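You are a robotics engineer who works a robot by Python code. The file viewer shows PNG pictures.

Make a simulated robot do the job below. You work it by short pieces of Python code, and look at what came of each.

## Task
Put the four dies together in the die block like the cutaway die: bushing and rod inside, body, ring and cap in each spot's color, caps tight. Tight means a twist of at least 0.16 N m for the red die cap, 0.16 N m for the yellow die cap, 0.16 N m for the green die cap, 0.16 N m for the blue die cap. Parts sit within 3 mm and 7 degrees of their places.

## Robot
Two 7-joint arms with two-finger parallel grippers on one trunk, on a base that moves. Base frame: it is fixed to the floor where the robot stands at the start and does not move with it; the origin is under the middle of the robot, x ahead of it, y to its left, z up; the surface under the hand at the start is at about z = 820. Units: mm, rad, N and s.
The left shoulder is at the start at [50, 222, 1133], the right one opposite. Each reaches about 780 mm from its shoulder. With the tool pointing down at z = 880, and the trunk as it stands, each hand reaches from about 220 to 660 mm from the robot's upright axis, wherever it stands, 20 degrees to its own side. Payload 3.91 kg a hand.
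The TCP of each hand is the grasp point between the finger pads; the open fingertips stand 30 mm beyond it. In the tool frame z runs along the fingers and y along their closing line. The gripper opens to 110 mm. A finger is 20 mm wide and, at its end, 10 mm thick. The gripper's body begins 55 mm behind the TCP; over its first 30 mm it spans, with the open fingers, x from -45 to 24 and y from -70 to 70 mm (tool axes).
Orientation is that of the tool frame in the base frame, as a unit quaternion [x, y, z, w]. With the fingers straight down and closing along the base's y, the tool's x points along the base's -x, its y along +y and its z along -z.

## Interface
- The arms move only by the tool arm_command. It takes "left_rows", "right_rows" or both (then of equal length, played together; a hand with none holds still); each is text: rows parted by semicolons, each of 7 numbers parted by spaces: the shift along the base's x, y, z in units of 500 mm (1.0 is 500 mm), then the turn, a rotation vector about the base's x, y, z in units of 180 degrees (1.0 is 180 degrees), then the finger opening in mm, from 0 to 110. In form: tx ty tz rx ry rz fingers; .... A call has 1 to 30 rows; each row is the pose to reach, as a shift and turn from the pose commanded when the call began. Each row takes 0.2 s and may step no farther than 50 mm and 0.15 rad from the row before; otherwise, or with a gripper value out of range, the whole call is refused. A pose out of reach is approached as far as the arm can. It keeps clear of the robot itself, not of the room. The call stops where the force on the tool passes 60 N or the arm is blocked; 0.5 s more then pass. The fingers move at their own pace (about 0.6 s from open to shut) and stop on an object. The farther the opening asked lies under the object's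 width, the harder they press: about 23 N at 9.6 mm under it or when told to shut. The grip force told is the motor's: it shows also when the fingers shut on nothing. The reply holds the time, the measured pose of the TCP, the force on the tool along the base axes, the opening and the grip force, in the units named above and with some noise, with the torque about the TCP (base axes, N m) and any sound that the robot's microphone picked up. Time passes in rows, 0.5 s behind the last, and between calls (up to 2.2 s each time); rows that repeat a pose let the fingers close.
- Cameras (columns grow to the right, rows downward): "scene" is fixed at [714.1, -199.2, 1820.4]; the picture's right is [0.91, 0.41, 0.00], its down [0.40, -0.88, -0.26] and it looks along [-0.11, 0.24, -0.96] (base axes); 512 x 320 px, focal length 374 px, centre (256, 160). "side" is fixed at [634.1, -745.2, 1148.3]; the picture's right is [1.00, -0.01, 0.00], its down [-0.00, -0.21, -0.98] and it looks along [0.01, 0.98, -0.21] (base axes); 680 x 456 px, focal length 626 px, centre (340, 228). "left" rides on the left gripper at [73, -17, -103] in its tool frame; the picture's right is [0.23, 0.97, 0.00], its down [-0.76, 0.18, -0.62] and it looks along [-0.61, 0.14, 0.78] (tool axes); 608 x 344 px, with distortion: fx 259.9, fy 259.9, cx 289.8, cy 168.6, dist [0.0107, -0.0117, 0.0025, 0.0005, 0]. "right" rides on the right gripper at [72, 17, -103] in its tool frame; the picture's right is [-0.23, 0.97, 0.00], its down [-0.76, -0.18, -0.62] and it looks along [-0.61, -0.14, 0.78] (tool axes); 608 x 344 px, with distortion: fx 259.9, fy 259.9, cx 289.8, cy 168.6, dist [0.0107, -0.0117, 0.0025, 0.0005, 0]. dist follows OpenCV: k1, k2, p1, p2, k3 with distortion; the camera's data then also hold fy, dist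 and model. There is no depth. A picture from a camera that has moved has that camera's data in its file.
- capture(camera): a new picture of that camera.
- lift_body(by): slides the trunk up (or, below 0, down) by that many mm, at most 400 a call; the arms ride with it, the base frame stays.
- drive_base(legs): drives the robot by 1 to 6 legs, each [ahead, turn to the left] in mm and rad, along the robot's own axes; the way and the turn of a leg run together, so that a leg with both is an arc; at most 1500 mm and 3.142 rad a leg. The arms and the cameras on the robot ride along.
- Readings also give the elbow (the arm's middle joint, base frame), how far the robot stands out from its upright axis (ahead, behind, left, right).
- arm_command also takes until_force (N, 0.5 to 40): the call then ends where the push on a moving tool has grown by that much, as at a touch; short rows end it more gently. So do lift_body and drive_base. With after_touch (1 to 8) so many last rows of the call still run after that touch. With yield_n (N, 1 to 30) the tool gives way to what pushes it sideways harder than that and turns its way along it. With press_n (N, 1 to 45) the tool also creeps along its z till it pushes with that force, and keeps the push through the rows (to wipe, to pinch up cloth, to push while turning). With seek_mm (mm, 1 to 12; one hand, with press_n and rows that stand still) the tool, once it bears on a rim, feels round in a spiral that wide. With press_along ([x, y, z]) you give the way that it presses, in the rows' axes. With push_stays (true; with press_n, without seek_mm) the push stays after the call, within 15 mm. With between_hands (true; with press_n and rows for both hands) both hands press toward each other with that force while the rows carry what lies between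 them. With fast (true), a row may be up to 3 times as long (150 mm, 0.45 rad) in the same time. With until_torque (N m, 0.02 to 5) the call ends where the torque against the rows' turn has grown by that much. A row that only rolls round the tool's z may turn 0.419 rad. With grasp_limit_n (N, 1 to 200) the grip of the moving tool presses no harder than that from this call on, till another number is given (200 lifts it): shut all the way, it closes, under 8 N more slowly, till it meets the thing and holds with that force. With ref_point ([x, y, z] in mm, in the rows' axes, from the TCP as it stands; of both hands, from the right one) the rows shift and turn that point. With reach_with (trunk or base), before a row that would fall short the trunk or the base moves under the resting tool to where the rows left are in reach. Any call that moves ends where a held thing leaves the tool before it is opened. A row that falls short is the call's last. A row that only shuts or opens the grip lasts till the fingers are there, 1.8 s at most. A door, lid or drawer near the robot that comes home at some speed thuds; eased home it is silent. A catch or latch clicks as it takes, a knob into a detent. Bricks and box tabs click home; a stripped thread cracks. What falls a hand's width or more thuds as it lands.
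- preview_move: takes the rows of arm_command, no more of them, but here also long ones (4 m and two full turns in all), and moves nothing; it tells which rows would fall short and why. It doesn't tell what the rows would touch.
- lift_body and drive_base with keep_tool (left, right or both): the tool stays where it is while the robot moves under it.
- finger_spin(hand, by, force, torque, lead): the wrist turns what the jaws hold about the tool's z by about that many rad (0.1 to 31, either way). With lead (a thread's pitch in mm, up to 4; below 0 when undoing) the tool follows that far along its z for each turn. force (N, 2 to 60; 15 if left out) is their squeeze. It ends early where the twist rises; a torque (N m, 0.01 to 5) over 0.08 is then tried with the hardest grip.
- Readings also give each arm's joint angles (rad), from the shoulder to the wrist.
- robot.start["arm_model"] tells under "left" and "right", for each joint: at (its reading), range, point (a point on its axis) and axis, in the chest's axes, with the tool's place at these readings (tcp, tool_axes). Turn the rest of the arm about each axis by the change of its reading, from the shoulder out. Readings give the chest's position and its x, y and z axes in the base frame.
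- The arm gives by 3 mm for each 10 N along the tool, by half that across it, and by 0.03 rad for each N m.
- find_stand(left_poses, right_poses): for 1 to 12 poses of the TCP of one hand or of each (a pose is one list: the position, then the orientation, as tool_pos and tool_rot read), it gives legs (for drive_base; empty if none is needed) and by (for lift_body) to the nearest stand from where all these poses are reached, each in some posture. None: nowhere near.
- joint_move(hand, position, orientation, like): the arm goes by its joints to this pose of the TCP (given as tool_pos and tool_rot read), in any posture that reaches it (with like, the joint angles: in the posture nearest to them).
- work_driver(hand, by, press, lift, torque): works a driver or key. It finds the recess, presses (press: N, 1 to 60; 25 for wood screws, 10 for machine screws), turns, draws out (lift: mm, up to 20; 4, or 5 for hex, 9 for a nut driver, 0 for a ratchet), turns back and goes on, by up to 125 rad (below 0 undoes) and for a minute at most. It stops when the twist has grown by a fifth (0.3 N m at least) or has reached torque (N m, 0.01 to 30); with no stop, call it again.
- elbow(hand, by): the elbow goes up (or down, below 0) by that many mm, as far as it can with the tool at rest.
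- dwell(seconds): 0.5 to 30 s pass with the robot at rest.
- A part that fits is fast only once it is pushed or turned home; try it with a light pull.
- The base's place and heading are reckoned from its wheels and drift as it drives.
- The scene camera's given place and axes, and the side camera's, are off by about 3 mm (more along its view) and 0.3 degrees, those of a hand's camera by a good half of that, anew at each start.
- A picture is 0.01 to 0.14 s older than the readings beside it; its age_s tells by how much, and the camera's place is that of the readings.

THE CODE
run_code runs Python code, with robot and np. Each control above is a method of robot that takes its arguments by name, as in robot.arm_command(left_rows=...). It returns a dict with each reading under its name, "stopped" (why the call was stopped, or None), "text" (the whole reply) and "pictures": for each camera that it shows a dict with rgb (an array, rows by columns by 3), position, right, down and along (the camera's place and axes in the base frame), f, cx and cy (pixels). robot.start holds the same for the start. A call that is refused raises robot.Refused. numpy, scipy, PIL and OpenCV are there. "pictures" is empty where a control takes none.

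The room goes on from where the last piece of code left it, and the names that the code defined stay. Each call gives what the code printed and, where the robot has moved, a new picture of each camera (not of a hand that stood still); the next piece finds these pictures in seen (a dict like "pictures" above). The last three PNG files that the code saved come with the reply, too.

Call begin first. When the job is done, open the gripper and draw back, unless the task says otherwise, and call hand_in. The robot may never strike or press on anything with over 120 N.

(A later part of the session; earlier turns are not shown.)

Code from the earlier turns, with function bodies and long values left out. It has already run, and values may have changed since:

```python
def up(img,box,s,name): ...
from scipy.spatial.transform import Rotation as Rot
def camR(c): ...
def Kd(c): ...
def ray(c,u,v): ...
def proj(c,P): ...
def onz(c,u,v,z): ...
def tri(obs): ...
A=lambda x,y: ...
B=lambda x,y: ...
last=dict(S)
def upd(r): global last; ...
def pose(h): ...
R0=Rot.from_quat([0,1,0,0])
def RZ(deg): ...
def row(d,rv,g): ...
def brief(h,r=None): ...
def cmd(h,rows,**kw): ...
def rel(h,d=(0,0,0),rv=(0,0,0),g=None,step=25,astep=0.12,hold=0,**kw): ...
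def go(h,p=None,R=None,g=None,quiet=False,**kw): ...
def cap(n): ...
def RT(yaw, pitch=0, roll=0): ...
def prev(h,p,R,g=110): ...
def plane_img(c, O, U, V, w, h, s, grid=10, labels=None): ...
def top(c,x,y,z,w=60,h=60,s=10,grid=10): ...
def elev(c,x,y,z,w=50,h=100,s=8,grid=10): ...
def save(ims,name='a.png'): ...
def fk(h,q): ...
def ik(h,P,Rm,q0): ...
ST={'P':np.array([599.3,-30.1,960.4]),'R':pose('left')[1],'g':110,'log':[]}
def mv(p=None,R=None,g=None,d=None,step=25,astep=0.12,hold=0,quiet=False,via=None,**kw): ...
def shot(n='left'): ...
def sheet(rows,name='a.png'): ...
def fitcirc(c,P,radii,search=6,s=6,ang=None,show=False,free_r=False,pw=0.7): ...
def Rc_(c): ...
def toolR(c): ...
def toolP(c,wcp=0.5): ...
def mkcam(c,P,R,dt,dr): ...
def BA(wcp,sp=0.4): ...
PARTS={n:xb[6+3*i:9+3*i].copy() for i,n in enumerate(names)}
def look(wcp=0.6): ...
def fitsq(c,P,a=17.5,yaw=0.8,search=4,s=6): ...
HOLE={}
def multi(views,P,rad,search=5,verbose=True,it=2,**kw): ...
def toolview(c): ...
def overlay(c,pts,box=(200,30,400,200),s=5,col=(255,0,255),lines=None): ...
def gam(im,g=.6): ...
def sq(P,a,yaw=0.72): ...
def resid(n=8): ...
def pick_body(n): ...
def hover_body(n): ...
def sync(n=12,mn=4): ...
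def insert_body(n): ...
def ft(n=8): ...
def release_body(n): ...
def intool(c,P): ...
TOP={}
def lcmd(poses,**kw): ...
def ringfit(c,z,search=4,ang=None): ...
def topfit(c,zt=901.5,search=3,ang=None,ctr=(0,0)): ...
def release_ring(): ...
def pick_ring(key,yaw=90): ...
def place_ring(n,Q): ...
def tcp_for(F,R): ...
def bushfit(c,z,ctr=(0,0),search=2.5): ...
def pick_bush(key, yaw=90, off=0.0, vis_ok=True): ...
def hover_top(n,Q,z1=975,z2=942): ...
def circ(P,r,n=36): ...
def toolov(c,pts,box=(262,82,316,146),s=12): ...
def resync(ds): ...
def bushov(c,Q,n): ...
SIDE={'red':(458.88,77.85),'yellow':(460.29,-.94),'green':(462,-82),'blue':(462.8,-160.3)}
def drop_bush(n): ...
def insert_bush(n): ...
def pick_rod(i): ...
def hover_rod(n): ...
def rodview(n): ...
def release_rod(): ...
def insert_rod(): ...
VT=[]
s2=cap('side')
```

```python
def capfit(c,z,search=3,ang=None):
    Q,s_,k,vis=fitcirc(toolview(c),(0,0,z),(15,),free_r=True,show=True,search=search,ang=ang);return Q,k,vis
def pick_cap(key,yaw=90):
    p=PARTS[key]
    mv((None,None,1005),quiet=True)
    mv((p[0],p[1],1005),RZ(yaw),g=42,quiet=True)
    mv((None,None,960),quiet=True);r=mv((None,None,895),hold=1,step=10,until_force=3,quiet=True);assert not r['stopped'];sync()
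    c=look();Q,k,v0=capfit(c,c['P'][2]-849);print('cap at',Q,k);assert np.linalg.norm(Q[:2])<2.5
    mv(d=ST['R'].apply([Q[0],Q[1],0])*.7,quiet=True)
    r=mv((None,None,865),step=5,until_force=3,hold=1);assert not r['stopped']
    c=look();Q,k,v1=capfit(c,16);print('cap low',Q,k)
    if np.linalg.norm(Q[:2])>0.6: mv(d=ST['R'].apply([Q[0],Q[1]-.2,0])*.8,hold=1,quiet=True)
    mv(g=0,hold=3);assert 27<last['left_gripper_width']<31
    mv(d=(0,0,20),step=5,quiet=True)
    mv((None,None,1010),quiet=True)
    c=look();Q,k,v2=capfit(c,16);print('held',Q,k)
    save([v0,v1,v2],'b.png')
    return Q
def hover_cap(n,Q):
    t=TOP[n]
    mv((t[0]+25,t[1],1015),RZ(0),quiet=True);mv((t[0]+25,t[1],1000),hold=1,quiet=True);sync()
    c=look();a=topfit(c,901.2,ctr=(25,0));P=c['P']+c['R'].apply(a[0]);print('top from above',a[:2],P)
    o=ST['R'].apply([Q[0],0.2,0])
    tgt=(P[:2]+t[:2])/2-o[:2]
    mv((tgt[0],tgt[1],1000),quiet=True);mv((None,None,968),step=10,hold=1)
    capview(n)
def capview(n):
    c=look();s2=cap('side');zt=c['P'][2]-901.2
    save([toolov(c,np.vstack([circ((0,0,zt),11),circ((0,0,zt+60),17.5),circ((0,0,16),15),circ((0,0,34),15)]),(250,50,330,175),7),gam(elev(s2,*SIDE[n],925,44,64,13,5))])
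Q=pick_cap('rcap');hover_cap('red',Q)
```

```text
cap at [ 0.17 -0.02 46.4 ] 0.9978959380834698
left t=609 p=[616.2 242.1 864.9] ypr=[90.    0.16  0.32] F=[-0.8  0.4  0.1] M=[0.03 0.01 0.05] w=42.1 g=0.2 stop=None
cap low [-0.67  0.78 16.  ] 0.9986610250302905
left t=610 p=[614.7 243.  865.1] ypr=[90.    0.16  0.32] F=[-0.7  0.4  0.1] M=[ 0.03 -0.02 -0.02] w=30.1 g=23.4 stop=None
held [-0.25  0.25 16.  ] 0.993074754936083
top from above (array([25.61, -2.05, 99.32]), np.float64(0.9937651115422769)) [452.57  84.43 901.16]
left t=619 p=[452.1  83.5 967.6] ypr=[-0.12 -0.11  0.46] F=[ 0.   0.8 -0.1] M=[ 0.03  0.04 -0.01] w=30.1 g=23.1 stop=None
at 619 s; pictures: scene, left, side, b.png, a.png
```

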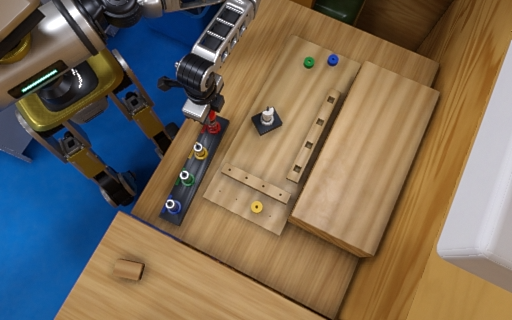

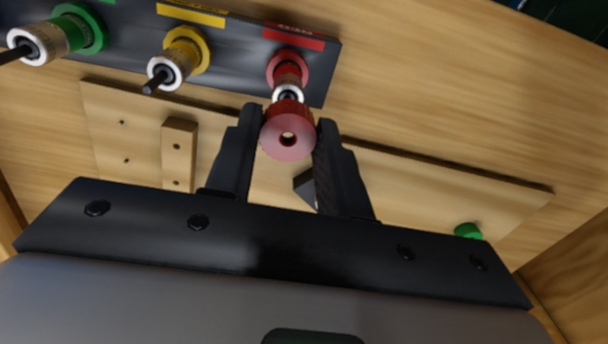

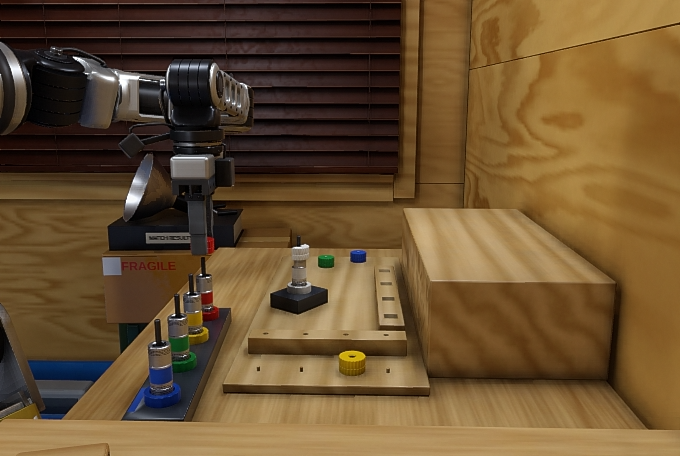

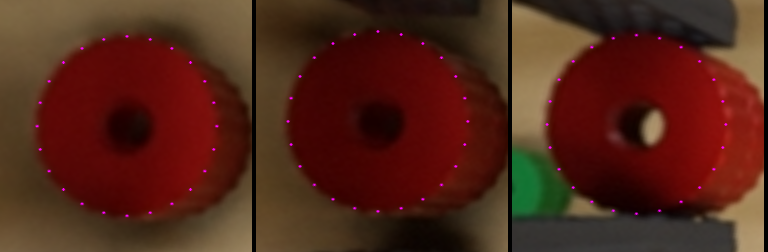

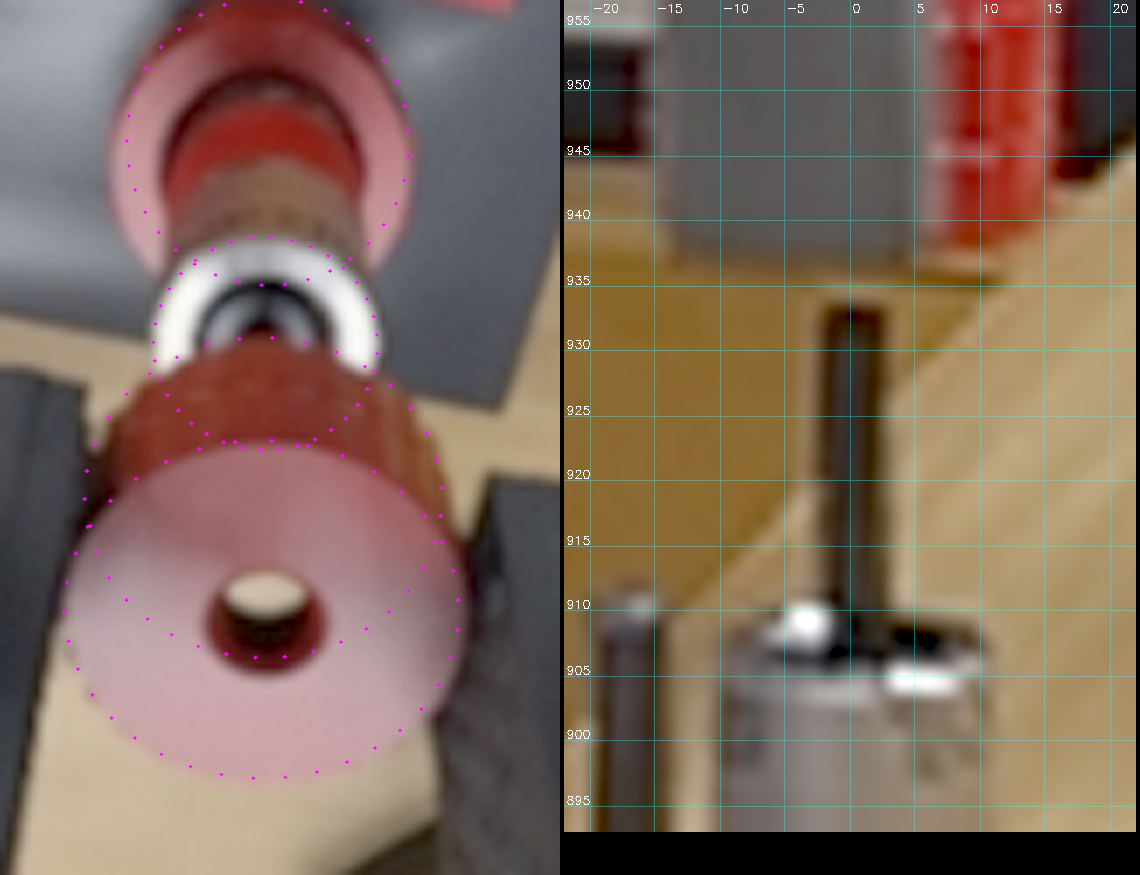

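```python
r=mv((None,None,945),step=1.5,until_force=3)
if not r['stopped']: r=mv((None,None,923),step=1,until_force=3)
print(r['text'].split('\n')[-1]);print(ft(3))
c=look();s2=cap('side');save([toolov(c,None,(250,70,330,185),7),gam(elev(s2,*SIDE['red'],915,44,64,13,5))])
```

```text
left t=623 p=[453.   84.3 944.6] ypr=[-0.11  0.    0.46] F=[-0.2  0.  -0.3] M=[-0.01 -0.01  0.02] w=30.1 g=23.0 stop=None
left t=626 p=[453.2  84.8 931.1] ypr=[-0.11  0.    0.46] F=[0.9 0.3 0.2] M=[-0.02  0.    0.01] w=30.1 g=23.0 stop=stopped in row 16 (left hand): the force on the tool changed by as much as was asked; the commanded pose now lies on the row's line, as far along as the tool got
stopped in row 16 (left hand): the force on the tool changed by as much as was asked; the commanded pose now lies on the row's line, as far along as the tool got
(array([ 0.03,  0.27, -0.4 ]), array([-16.67,   6.67, -13.33]))
at 628 s; pictures: scene, left, side, a.png
```

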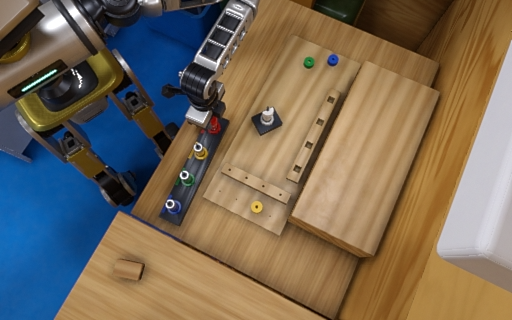

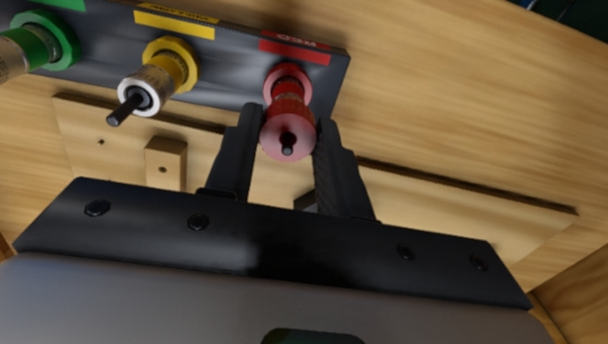

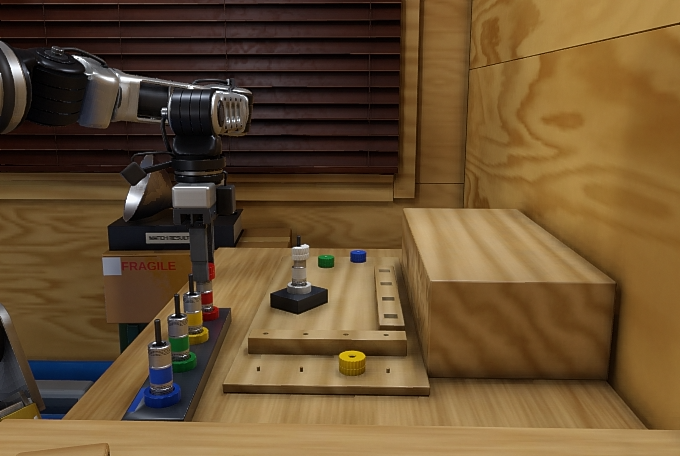

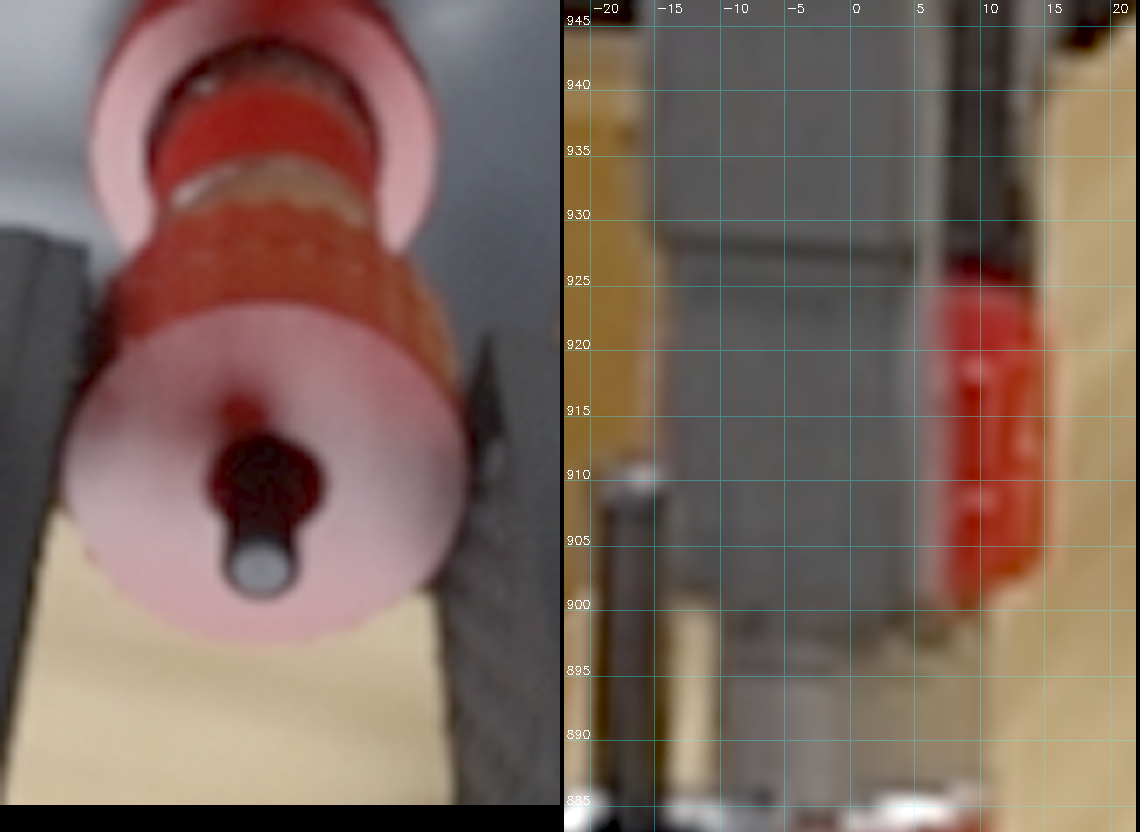

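```python
r=mv(R=RZ(-70),astep=0.1,press_n=3,until_torque=0.12);print(r['text']);print(ft(3))
```

```text
left t=631 p=[453.2  84.6 930.8] ypr=[-70.37   0.13   0.19] F=[-0.7 -1.   2.2] M=[-0.04  0.1   0.05] w=30.1 g=23.1 stop=None
time: 630.9
left_tool_pos: [453.2, 84.6, 930.8]
left_tool_rot: [0.576, 0.817, 0.002, 0.0]
left_ft_force: [-0.7, -1.0, 2.2]
left_moment: [-0.04, 0.1, 0.05]
left_gripper_width: 30.1
left_grasp_force: 23.1
left_joint angles: [1.114, 1.304, -1.232, 2.429, -1.728, 1.593, -2.754]
left_elbow: [444.8, 372.3, 1116.4]
right_tool_pos: [143.4, -473.4, 1101.2]
right_tool_rot: [0.475, 0.88, -0.002, 0.0]
right_ft_force: [0.5, -0.5, -0.2]
right_moment: [-0.03, 0.0, 0.0]
right_gripper_width: 110.0
right_grasp_force: 0.1
right_joint angles: [1.974, 1.564, -1.449, 2.138, -1.269, 2.005, -2.019]
right_elbow: [-113.9, -486.8, 1165.4]
left joints allow a turn about the tool's z of: [0.175, -5.76]
trunk travel left (down, up): [-396.0, 86.0]
robot x, y, heading: [76.3, 2.1, -0.51]
stands out: [342.0, 293.0, 567.0, 581.0]
chest position: [76.1, 1.8, 1153.9]
chest axes: [[0.8733, -0.4871, 0.0002], [0.4871, 0.8733, 0.0002], [-0.0003, -0.0001, 1.0]]
stops so far: 1
(array([0.03, 0.13, 2.33]), array([ 3.33, 36.67, -0.  ]))
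at 632 s; pictures: scene, left, side
```

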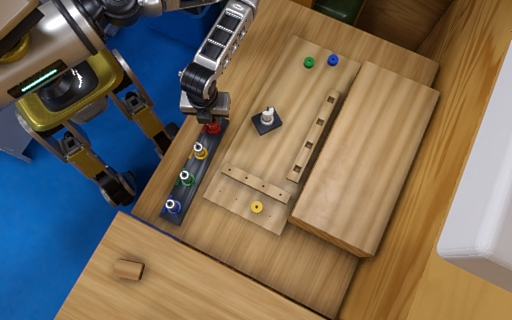

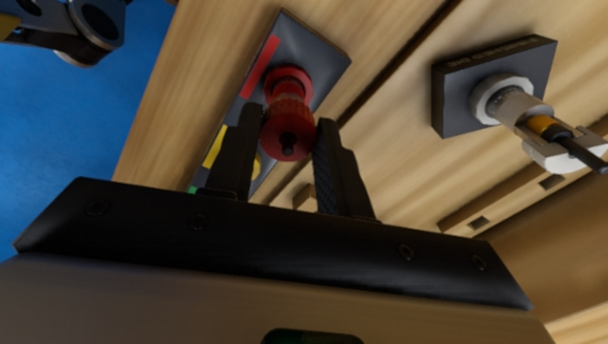

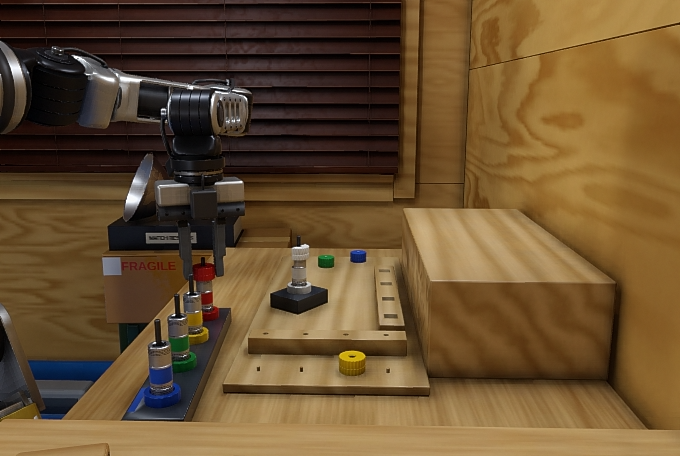

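```python
def capheight(n,z0=925):
    s2=cap('side');return gam(elev(s2,*SIDE[n],910,44,56,10,5))
mv(g=40,hold=2,quiet=True)
mv(R=RZ(90),via=(0,0,np.radians(160)+(np.radians(-70)-(ST['R']*R0.inv()).as_euler('ZYX')[0])),astep=0.14,hold=1)
c=look();print(capfit(c,16)[:2]);h0=capheight('red')
r=upd(robot.finger_spin(hand='left',by=6.28,force=15,torque=0.2,lead=2.0));print(r['text'])
ST['P'],ST['R']=pose('left');ST['log']=[];ST['g']=last['left_gripper_width']
h1=capheight('red');save([h0,h1])
```

```text
left t=638 p=[451.1  83.8 929.5] ypr=[90.57 -0.08  0.4 ] F=[0.1 1.  0.2] M=[0.   0.   0.01] w=40.2 g=0.0 stop=None
(array([-1.49,  0.59, 16.  ]), np.float64(1.0102022931408459))
time: 663.3
left_tool_pos: [451.8, 84.7, 928.1]
left_tool_rot: [0.71, -0.704, -0.006, 0.004]
left_ft_force: [0.8, 1.2, 0.3]
left_mean force: [0.26, -0.19, 0.08]
left_moment: [0.01, 0.0, -0.03]
left_gripper_width: 46.9
left_grasp_force: 0.1
left_joint angles: [0.822, 1.255, -0.911, 2.421, -1.745, 1.691, 0.031]
left_elbow: [439.6, 372.4, 1084.9]
right_tool_pos: [143.6, -473.4, 1101.2]
right_tool_rot: [0.475, 0.88, -0.002, 0.0]
right_ft_force: [-0.6, -0.4, 0.2]
right_mean force: [-0.24, 0.11, 0.11]
right_moment: [0.0, -0.05, -0.02]
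right_gripper_width: 110.0
right_grasp_force: 0.0
right_joint angles: [1.977, 1.56, -1.445, 2.135, -1.264, 2.012, -2.018]
right_elbow: [-117.9, -488.9, 1162.0]
trunk travel left (down, up): [-394.0, 88.0]
robot x, y, heading: [76.3, 2.1, -0.509]
stands out: [365.0, 293.0, 566.0, 581.0]
chest position: [76.7, 0.2, 1152.3]
chest axes: [[0.8733, -0.4871, 0.0], [0.4871, 0.8733, 0.0], [0.0, 0.0, 1.0]]
stops so far: 1
fingers rolled: 6.283
strokes: 4
at 663 s; pictures: scene, left, side, a.png
```

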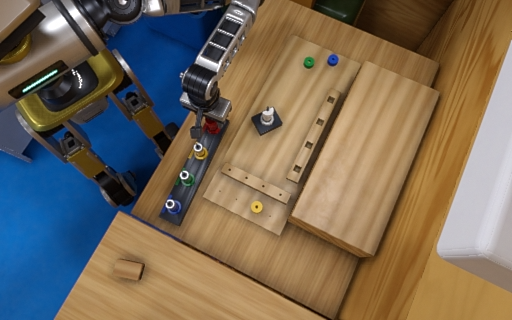

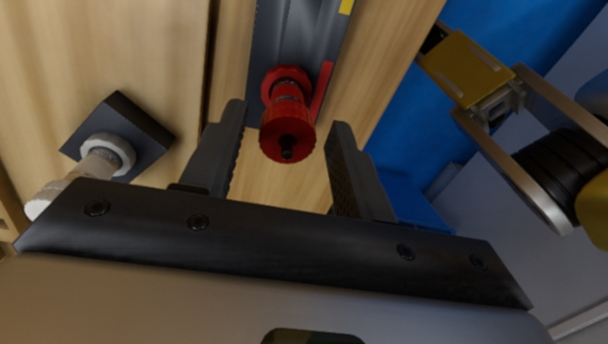

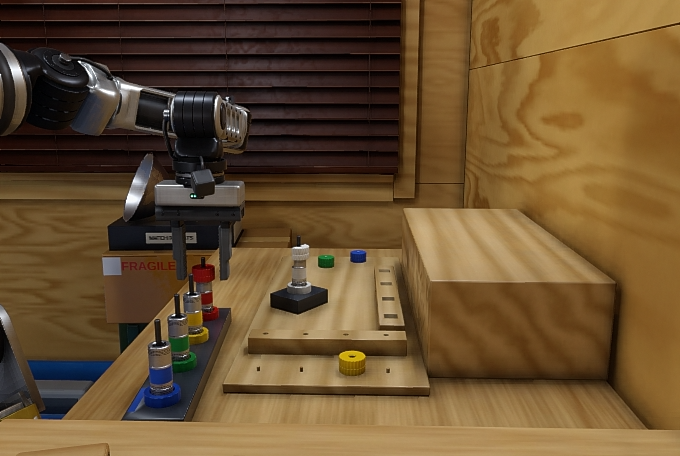

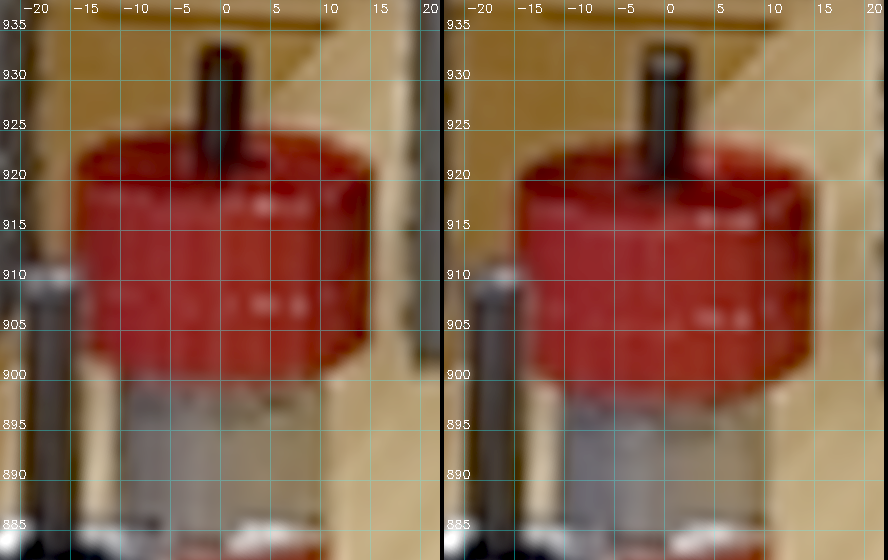

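```python
def centre(n,z,yaw=90):
    # hand open round the cap: level it and put its axis on the die's axis
    t=TOP2[n]
    ST['log']=[]
    mv((t[0],t[1],z+3),RZ(yaw),g=44,hold=1,quiet=True)
    for dz in (-1,-1,-1): mv(d=(0,0,dz),quiet=True)
    m=sync();rr=np.mean([l[1] for l in ST['log']],0)
    ST['R']=Rot.from_rotvec(rr)*ST['R'];ST['log']=[]
    mv((t[0],t[1],z),RZ(yaw),hold=1)
    c=look();print('sync',m,np.degrees(rr),'cap in tool',capfit(c,16)[:2])
def spin(n,by,torque=0.2,lead=1.5):
    r=upd(robot.finger_spin(hand='left',by=by,force=15,torque=torque,lead=lead))
    ST['P'],ST['R']=pose('left');ST['log']=[];ST['g']=last['left_gripper_width']
    brief('left');print(r['text'].split('stops so far')[1]);return r
TOP2={'red':(452.3,84.4),'yellow':(453.1,3.6),'green':(454.2,-76.6),'blue':(455.2,-156.8)}
centre('red',929.5)
r=spin('red',19)
h2=capheight('red');s2=cap('side');save([h1,h2,gam(elev(s2,584.4,158,922,44,56,10,5))])
```

```text
left t=666 p=[451.6  84.6 928.3] ypr=[90.16 -0.16 -0.32] F=[0.3 0.4 0. ] M=[0.03 0.04 0.  ] w=44.0 g=0.0 stop=None
sync [ 0.57 -1.25  1.03] [-0.16  0.16  0.24] cap in tool (array([-0.59,  0.07, 16.  ]), np.float64(1.0035807291859942))
left t=712 p=[452.4  85.5 926.9] ypr=[16.1  -0.45 -0.06] F=[ 0.7 -0.2 -0.5] M=[0.01 0.01 0.02] w=46.1 g=0.1 stop=the twist at the wrist rose to the torque asked for
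: 1
fingers rolled: 11.554
strokes: 6
stopped: the twist at the wrist rose to the torque asked for
at 712 s; pictures: scene, left, side, a.png
```

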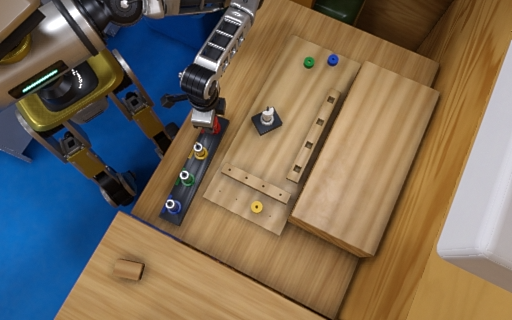

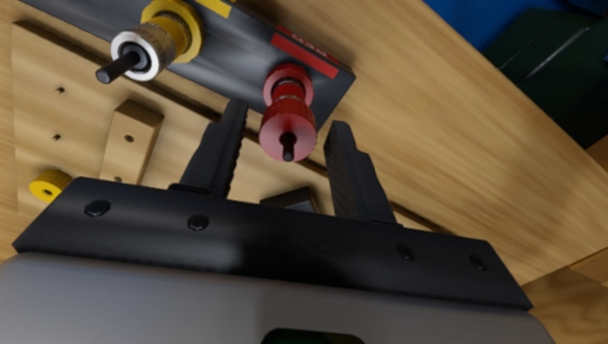

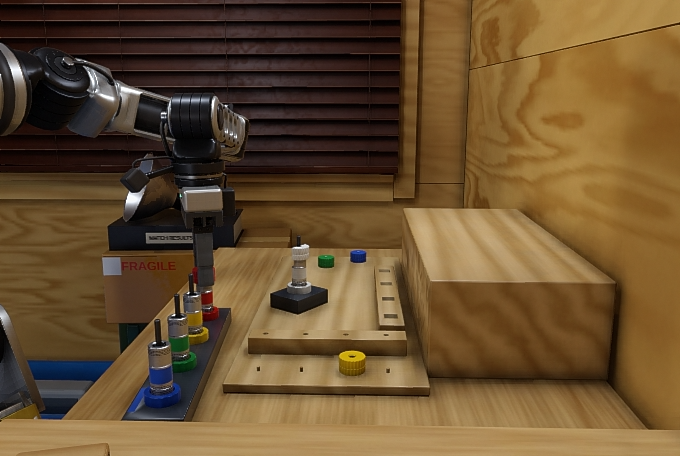

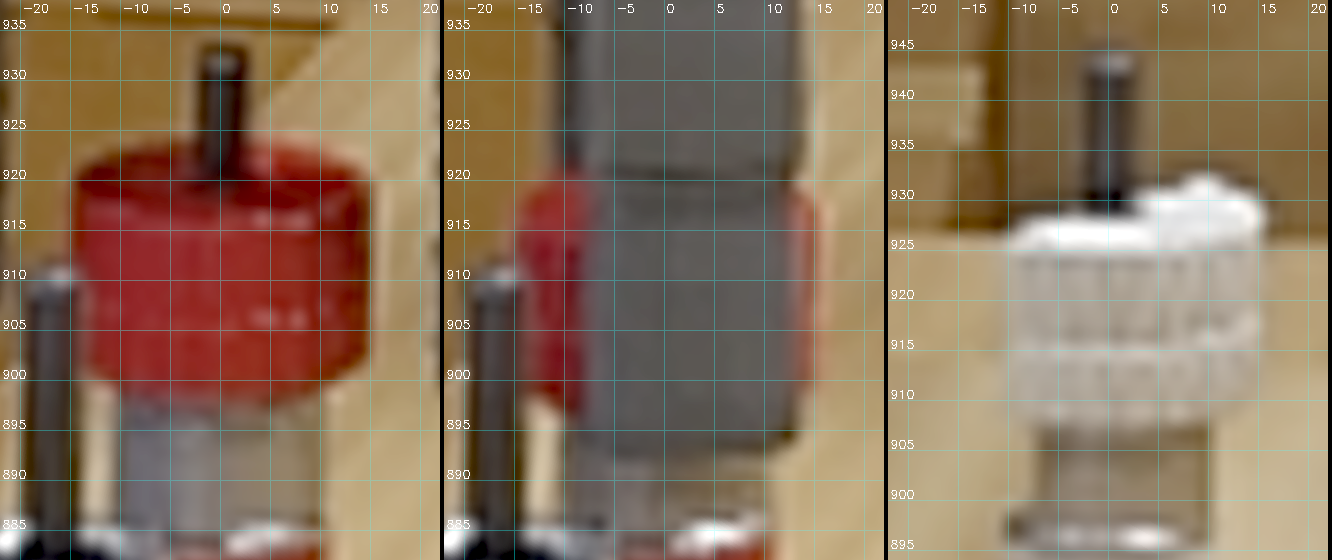

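```python
def yaw_now(): return np.degrees((pose('left')[1]*R0.inv()).as_euler('ZYX')[0])
def twist_check(goal=0.215,step=0.005,nmax=60,verbose=True):
    m0=ft(6)[1][2]/1000
    mv(g=0,hold=3,quiet=True)
    y0=yaw_now();out=[];w=last['left_gripper_width']
    for i in range(nmax):
        mv(R=Rot.from_rotvec([0,0,-step])*ST['R'],hold=1,quiet=True)
        m=last['left_moment'][2]-m0
        if abs(m)>0.12:
            F,M=ft(4);m=M[2]/1000-m0
        out.append((round(y0-yaw_now(),2),round(m,3)))
        if abs(m)>=goal: break
    F,M=ft(10)
    print('offset',round(m0,3),'w',w,[(float(a),float(b)) for a,b in out]);print('held twist',round(M[2]/1000-m0,3),'F',F,'M',M)
    mv(g=44,hold=3,quiet=True)
    return M[2]/1000-m0
centre('red',927.5)
h3=capheight('red');c0=look()
twist_check()
c1=look();h4=capheight('red');s2=cap('side');save([h3,h4,gam(elev(s2,584.4,158,922,44,56,10,5))])
```

```text
left t=717 p=[452.1  84.4 928.3] ypr=[90.32  0.32  0.16] F=[-1.2 -0.3  0.3] M=[ 0.02 -0.03  0.01] w=44.0 g=0.0 stop=None
sync [ 0.3  -1.15 -0.95] [ 0.2  -0.41 -0.28] cap in tool (array([-0.4 ,  0.22, 16.  ]), np.float64(0.9914542658780612))
offset -0.005 w 30.1 [(0.65, 0.015), (0.65, -0.025), (1.13, 0.045), (1.13, -0.015), (1.62, 0.035), (1.62, 0.065), (2.11, 0.025), (2.59, 0.015), (2.59, -0.035), (3.16, -0.015), (3.16, 0.015), (3.57, 0.015), (4.05, -0.005), (4.05, 0.005), (4.46, -0.005), (4.46, 0.025), (4.78, 0.085), (5.11, 0.135), (5.43, 0.083), (5.92, 0.115), (6.0, 0.085), (6.24, 0.092), (6.56, 0.118), (6.97, 0.088), (7.22, 0.085), (7.54, 0.085), (7.7, 0.095), (8.03, 0.035), (8.51, 0.095), (8.51, 0.055), (8.92, 0.035), (9.41, 0.065), (9.66, 0.075), (9.66, 0.055), (9.89, 0.18), (10.14, 0.19), (10.3, 0.205), (10.87, 0.252)]
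held twist 0.24 F [-0.19 -0.14  0.  ] M [  4. -18. 235.]
at 764 s; pictures: scene, left, side, a.png
```

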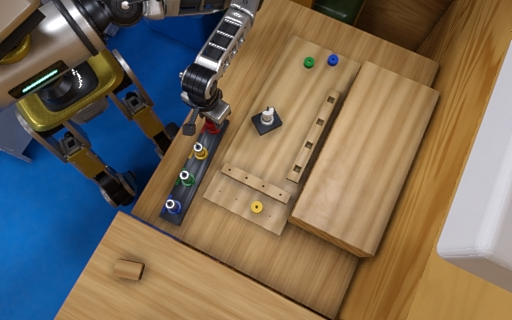

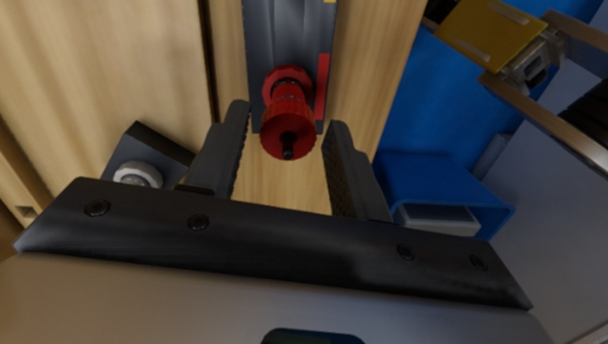

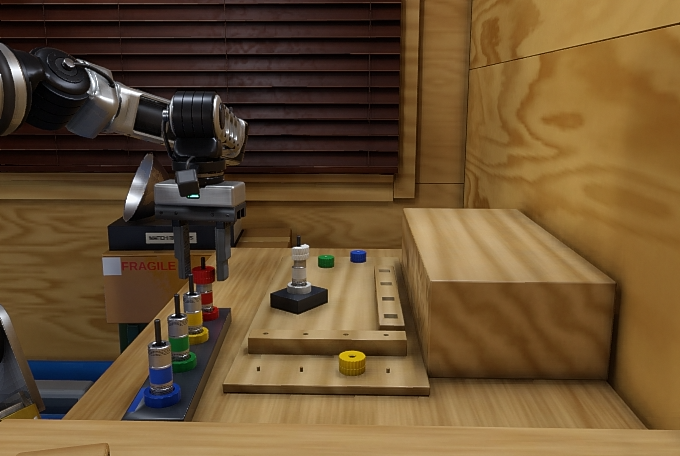

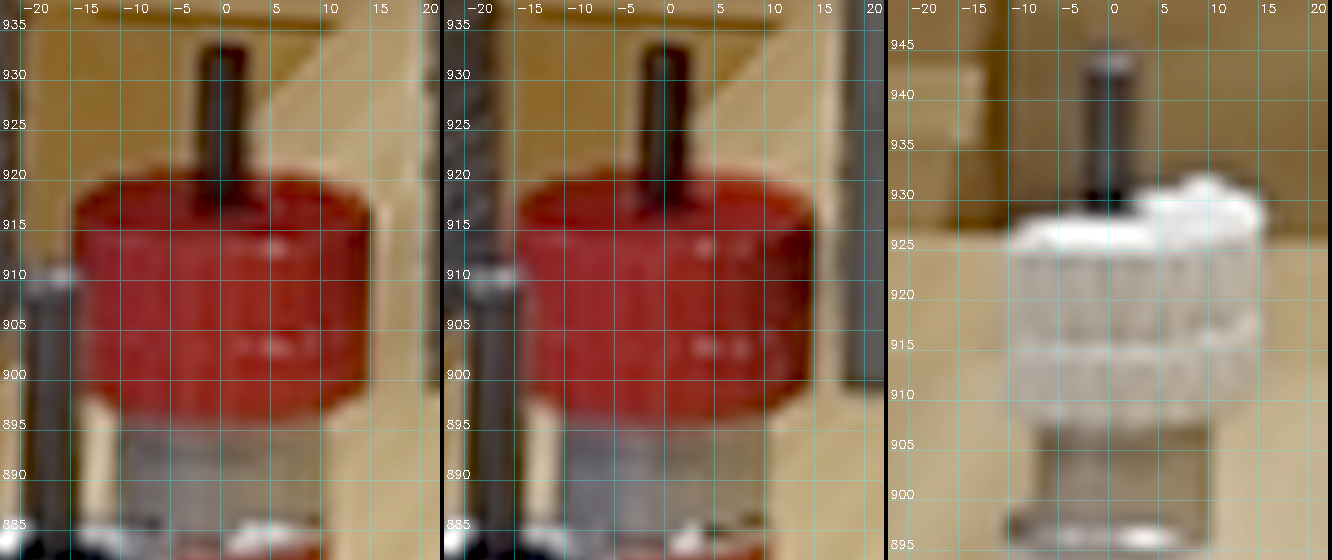

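```python
twist_check(goal=0.2)
print(last['text'].split('stops so far')[1])
```

```text
offset -0.008 w 29.2 [(0.0, -0.002), (0.32, 0.143), (0.32, 0.133), (0.41, 0.216)]
held twist 0.22 F [-0.39 -0.02  0.06] M [  1. -20. 212.]
: 1
at 783 s; pictures: scene, side
```

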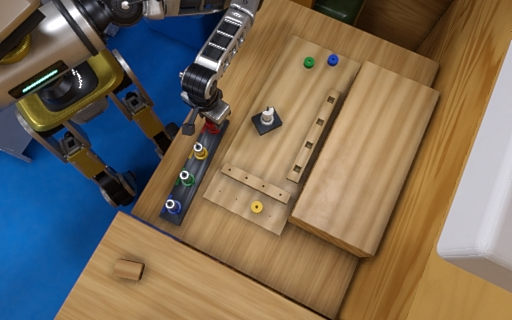

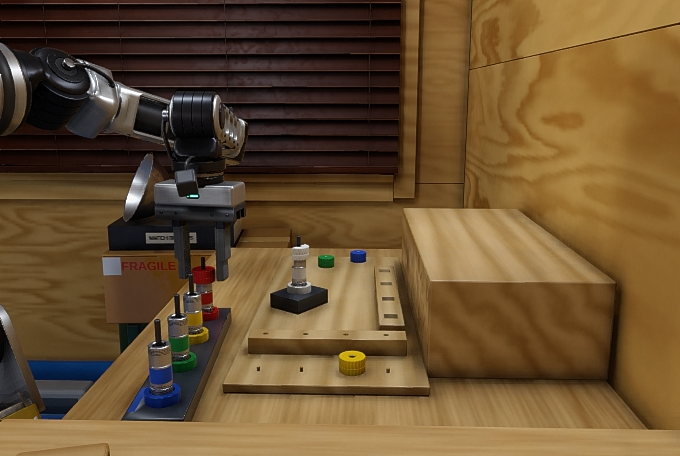

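```python
def leave():
    ST['log']=[]
    for z in (945,965,985): mv((None,None,z),step=10,quiet=True)
    mv(d=(20,0,20),quiet=True);sync()
leave()
PARTS['ycap'][2]=849
Q=pick_cap('ycap');hover_cap('yellow',Q)
```

```text
cap at [ 0.66  1.37 45.73] 1.0114859480442577
left t=795 p=[650.7 -68.2 865. ] ypr=[90.08 -0.16  0.65] F=[ 0.1 -0.4 -1.1] M=[-0.01 -0.01  0.01] w=41.5 g=0.0 stop=None
cap low [-0.69 -0.08 16.  ] 1.0007047864989662
left t=796 p=[652.1 -68.3 865.9] ypr=[90.    0.32  0.32] F=[-0.7  0.7 -0.5] M=[-0.01  0.    0.01] w=29.4 g=22.8 stop=None
held [-0.87  0.46 16.  ] 1.0013452795920506
top from above (array([24.98,  0.04, 99.03]), np.float64(0.9892971215386281)) [453.22   3.85 901.36]
left t=805 p=[452.5   4.  966.1] ypr=[-0.11  0.34  0.34] F=[-0.4  0.1 -1.2] M=[-0.03 -0.01  0.  ] w=29.4 g=22.6 stop=None
at 805 s; pictures: scene, left, side, b.png, a.png
```

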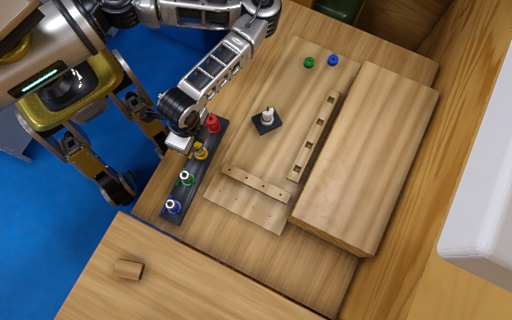

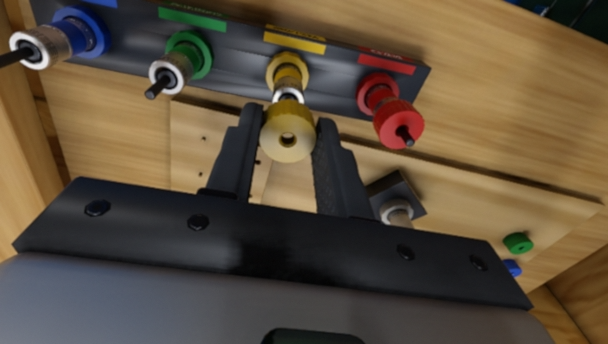

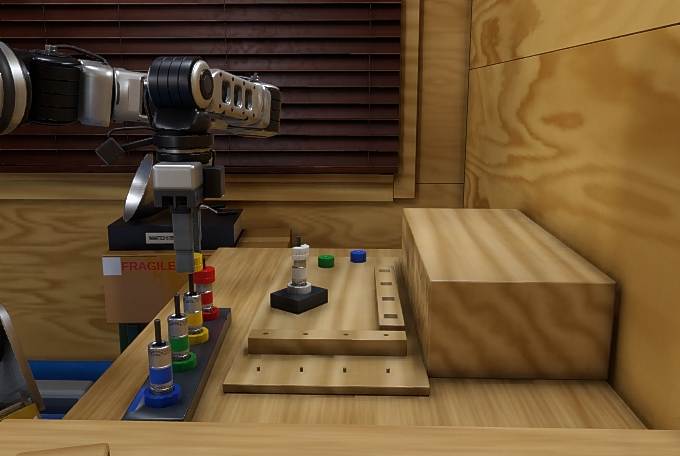

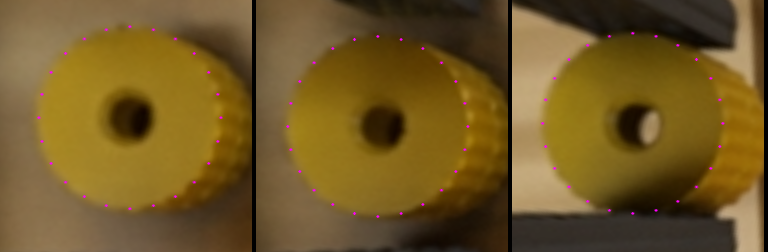

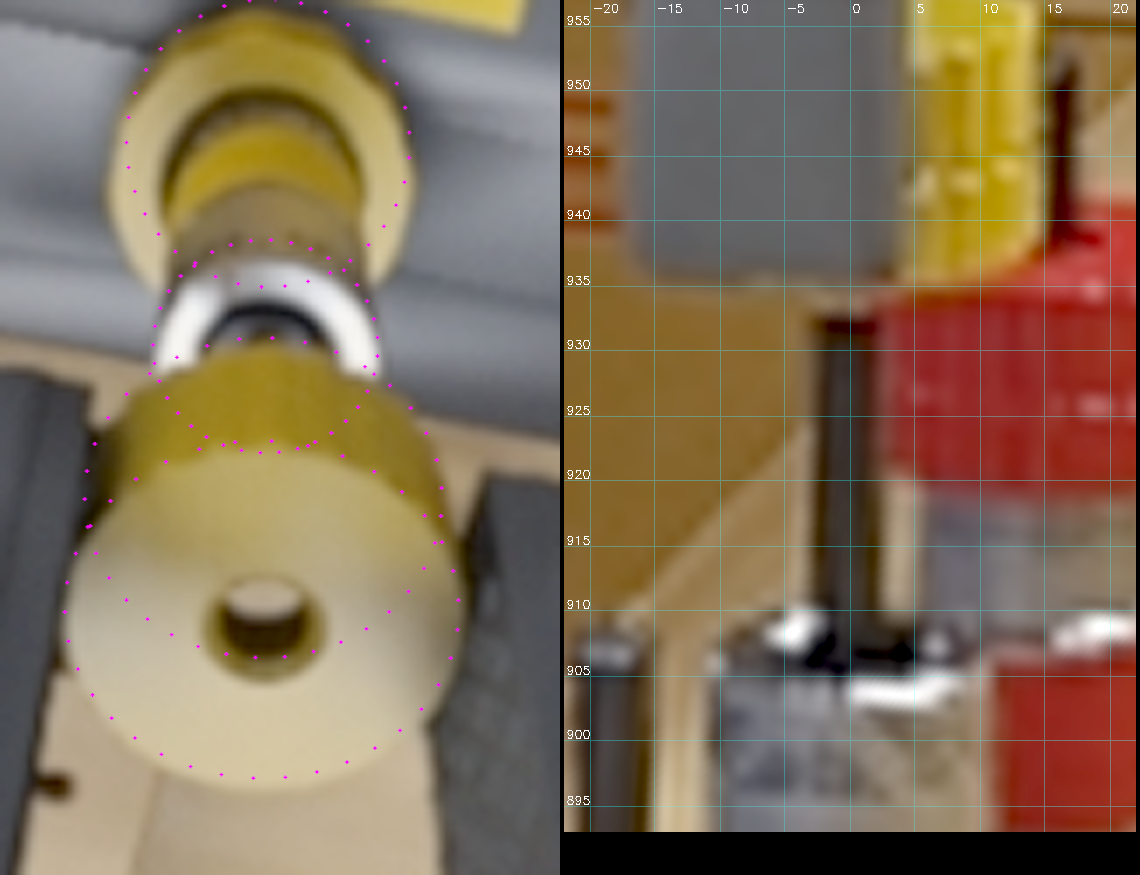

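```python
def set_cap():
    r=mv((None,None,945),step=1.5,until_force=3,quiet=True)
    if not r['stopped']: r=mv((None,None,923),step=1,until_force=3,quiet=True)
    z=last['left_tool_pos'][2];print(ft(2))
    assert 928.5<z<933.5,z
def start_cap(deg=50):
    r=mv(R=RZ(-deg),astep=0.1,press_n=3,until_torque=0.12);assert not r['stopped']
    mv(g=42,hold=2,quiet=True)
    mv(R=RZ(90),astep=0.14,hold=1,quiet=True)
mv(d=(0.5,0,0),quiet=True)
set_cap()
print(last['text'].split('allow')[1][:60])
start_cap()
centre('yellow',930.5)
h0=capheight('yellow');save(h0)
```

```text
left t=812 p=[452.9   3.6 931.3] ypr=[-0.11  0.34  0.34] F=[ 0.6  0.1 -0.1] M=[ 0.04 -0.01  0.02] w=29.4 g=23.4 stop=stopped in row 16 (left hand): the force on the tool changed by as much as was asked; the commanded pose now lies on the row's line, as far along as the tool got
(array([-0.5 ,  0.45,  0.55]), array([ 15., -15.,  15.]))
Traceback (most recent call last):
  File "code77", line 13, in <module>
    print(last['text'].split('allow')[1][:60])
          ~~~~~~~~~~~~~~~~~~~~~~~~~~~^^^
IndexError: list index out of range
at 814 s; pictures: scene, left, side
```

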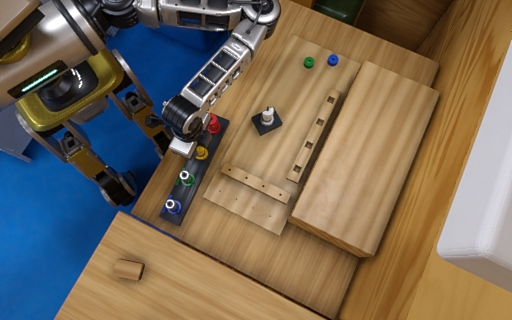

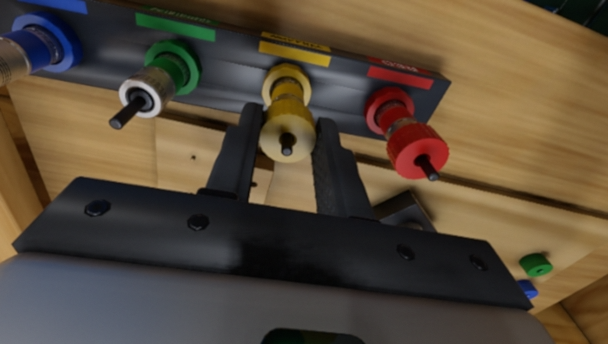

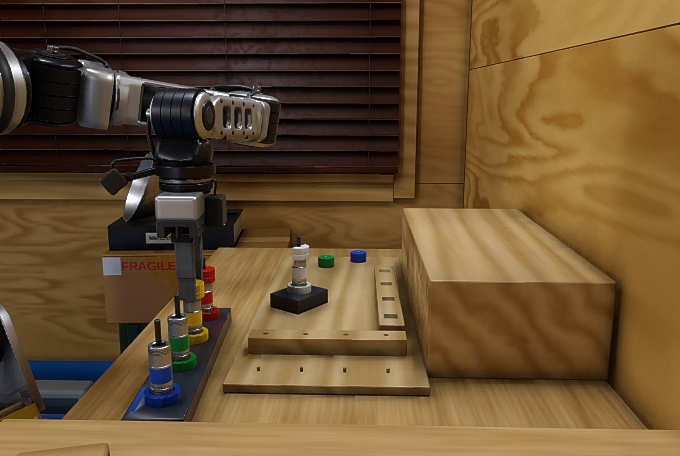

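```python
print(last['left_joint angles'])
start_cap(65)
centre('yellow',930.5)
h0=capheight('yellow')
r=spin('yellow',23)
centre('yellow',927.5)
h1=capheight('yellow');save([h0,h1,capheight('red')])
```

```text
[1.288, 0.97, -1.386, 2.278, -1.717, 1.639, -1.349]
left t=816 p=[452.7   3.7 931. ] ypr=[-64.99   0.21   0.55] F=[-0.1  2.   2.5] M=[0.15 0.05 0.02] w=29.4 g=23.5 stop=None
left t=824 p=[453.5   2.7 930.1] ypr=[90.   -0.16 -0.16] F=[0.2 0.4 0.4] M=[ 0.01  0.   -0.02] w=43.9 g=0.1 stop=None
sync [-0.38 -0.35 -0.2 ] [ 0.16 -0.16  0.  ] cap in tool (array([-2.03,  0.33, 16.  ]), np.float64(1.023137582382383))
left t=889 p=[453.1   3.7 927.4] ypr=[25.29  0.06  0.25] F=[-1.1  0.5  0. ] M=[-0.03 -0.01  0.03] w=46.6 g=0.1 stop=the twist at the wrist rose to the torque asked for
: 1
fingers rolled: 17.75
strokes: 8
stopped: the twist at the wrist rose to the torque asked for
left t=893 p=[452.5   3.6 928.6] ypr=[89.76  0.41  0.08] F=[0.1 0.1 0.6] M=[-0.01 -0.01 -0.01] w=44.4 g=0.0 stop=None
sync [-0.5  -0.2  -0.03] [ 0.3  -0.14  0.38] cap in tool (array([-1.13, -0.02, 16.  ]), np.float64(1.0194629779607052))
at 893 s; pictures: scene, left, side, a.png
```

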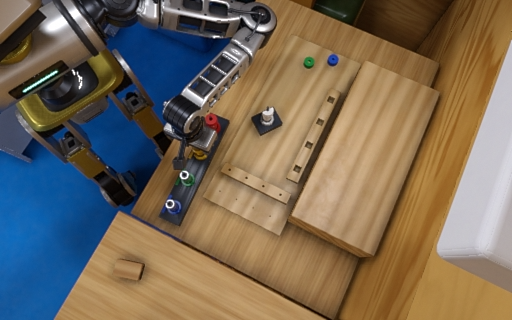

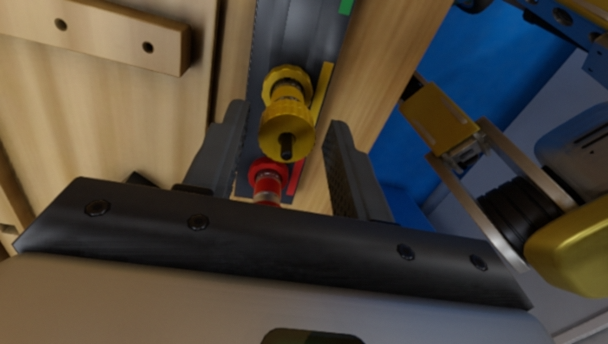

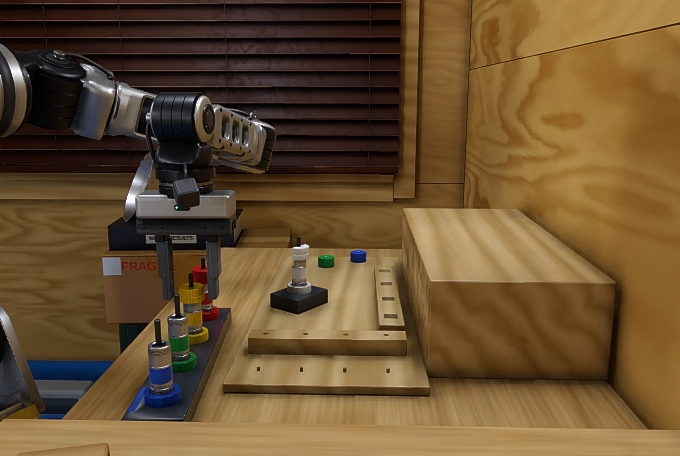

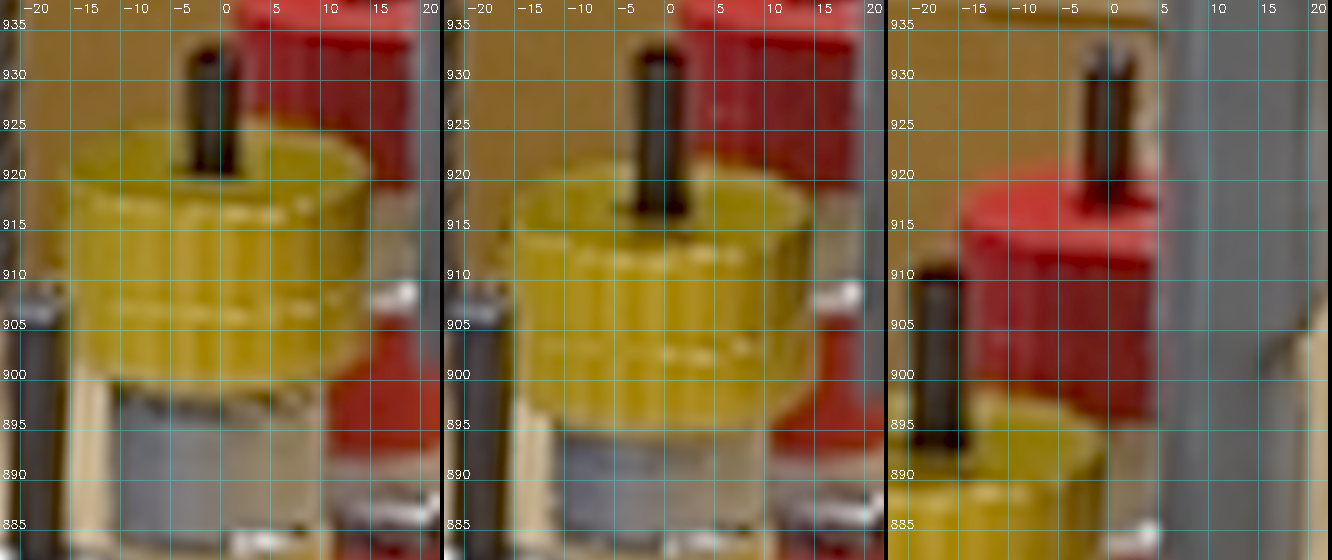

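```python
twist_check(goal=0.205,step=0.005,nmax=80)
twist_check(goal=0.19,step=0.004,nmax=80)
leave()
Q=pick_cap('gcap');hover_cap('green',Q)
```

```text
offset -0.008 w 29.9 [(0.0, -0.012), (0.24, -0.012), (0.81, 0.028), (0.81, -0.022), (1.13, 0.058), (1.13, 0.038), (1.78, 0.048), (2.11, 0.048), (2.27, 0.028), (2.59, 0.108), (2.75, 0.193), (2.75, 0.193), (2.92, 0.271)]
held twist 0.247 F [ 0.68 -2.62  0.09] M [-109.  -34.  239.]
offset -0.003 w 29.9 [(0.32, 0.073), (0.32, 0.073), (0.56, 0.218)]
held twist 0.207 F [ 1.12 -2.07  0.26] M [-111.  -44.  204.]
cap at [ 0.23 -0.27 45.75] 1.0024367718772749
left t=944 p=[617.5 383.3 864. ] ypr=[89.68  0.4  -0.08] F=[ 0.2 -0.8 -0.5] M=[-0.04  0.01 -0.02] w=41.9 g=0.1 stop=None
cap low [-0.09  0.11 16.  ] 1.0159459666968471
left t=945 p=[617.5 383.2 863.9] ypr=[89.68  0.4  -0.08] F=[ 0.7  0.8 -0.2] M=[ 0.01  0.03 -0.03] w=30.1 g=23.1 stop=None
held [-0.59  0.29 16.  ] 1.0035707515963148
top from above (array([24.81,  0.4 , 98.48]), np.float64(0.9828060512260732)) [453.72 -76.11 901.34]
left t=955 p=[453.1 -76.5 968.5] ypr=[-0.11  0.34 -0.11] F=[ 0.9 -0.7 -0.6] M=[0.04 0.03 0.02] w=30.1 g=23.6 stop=None
at 955 s; pictures: scene, left, side, b.png, a.png
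```

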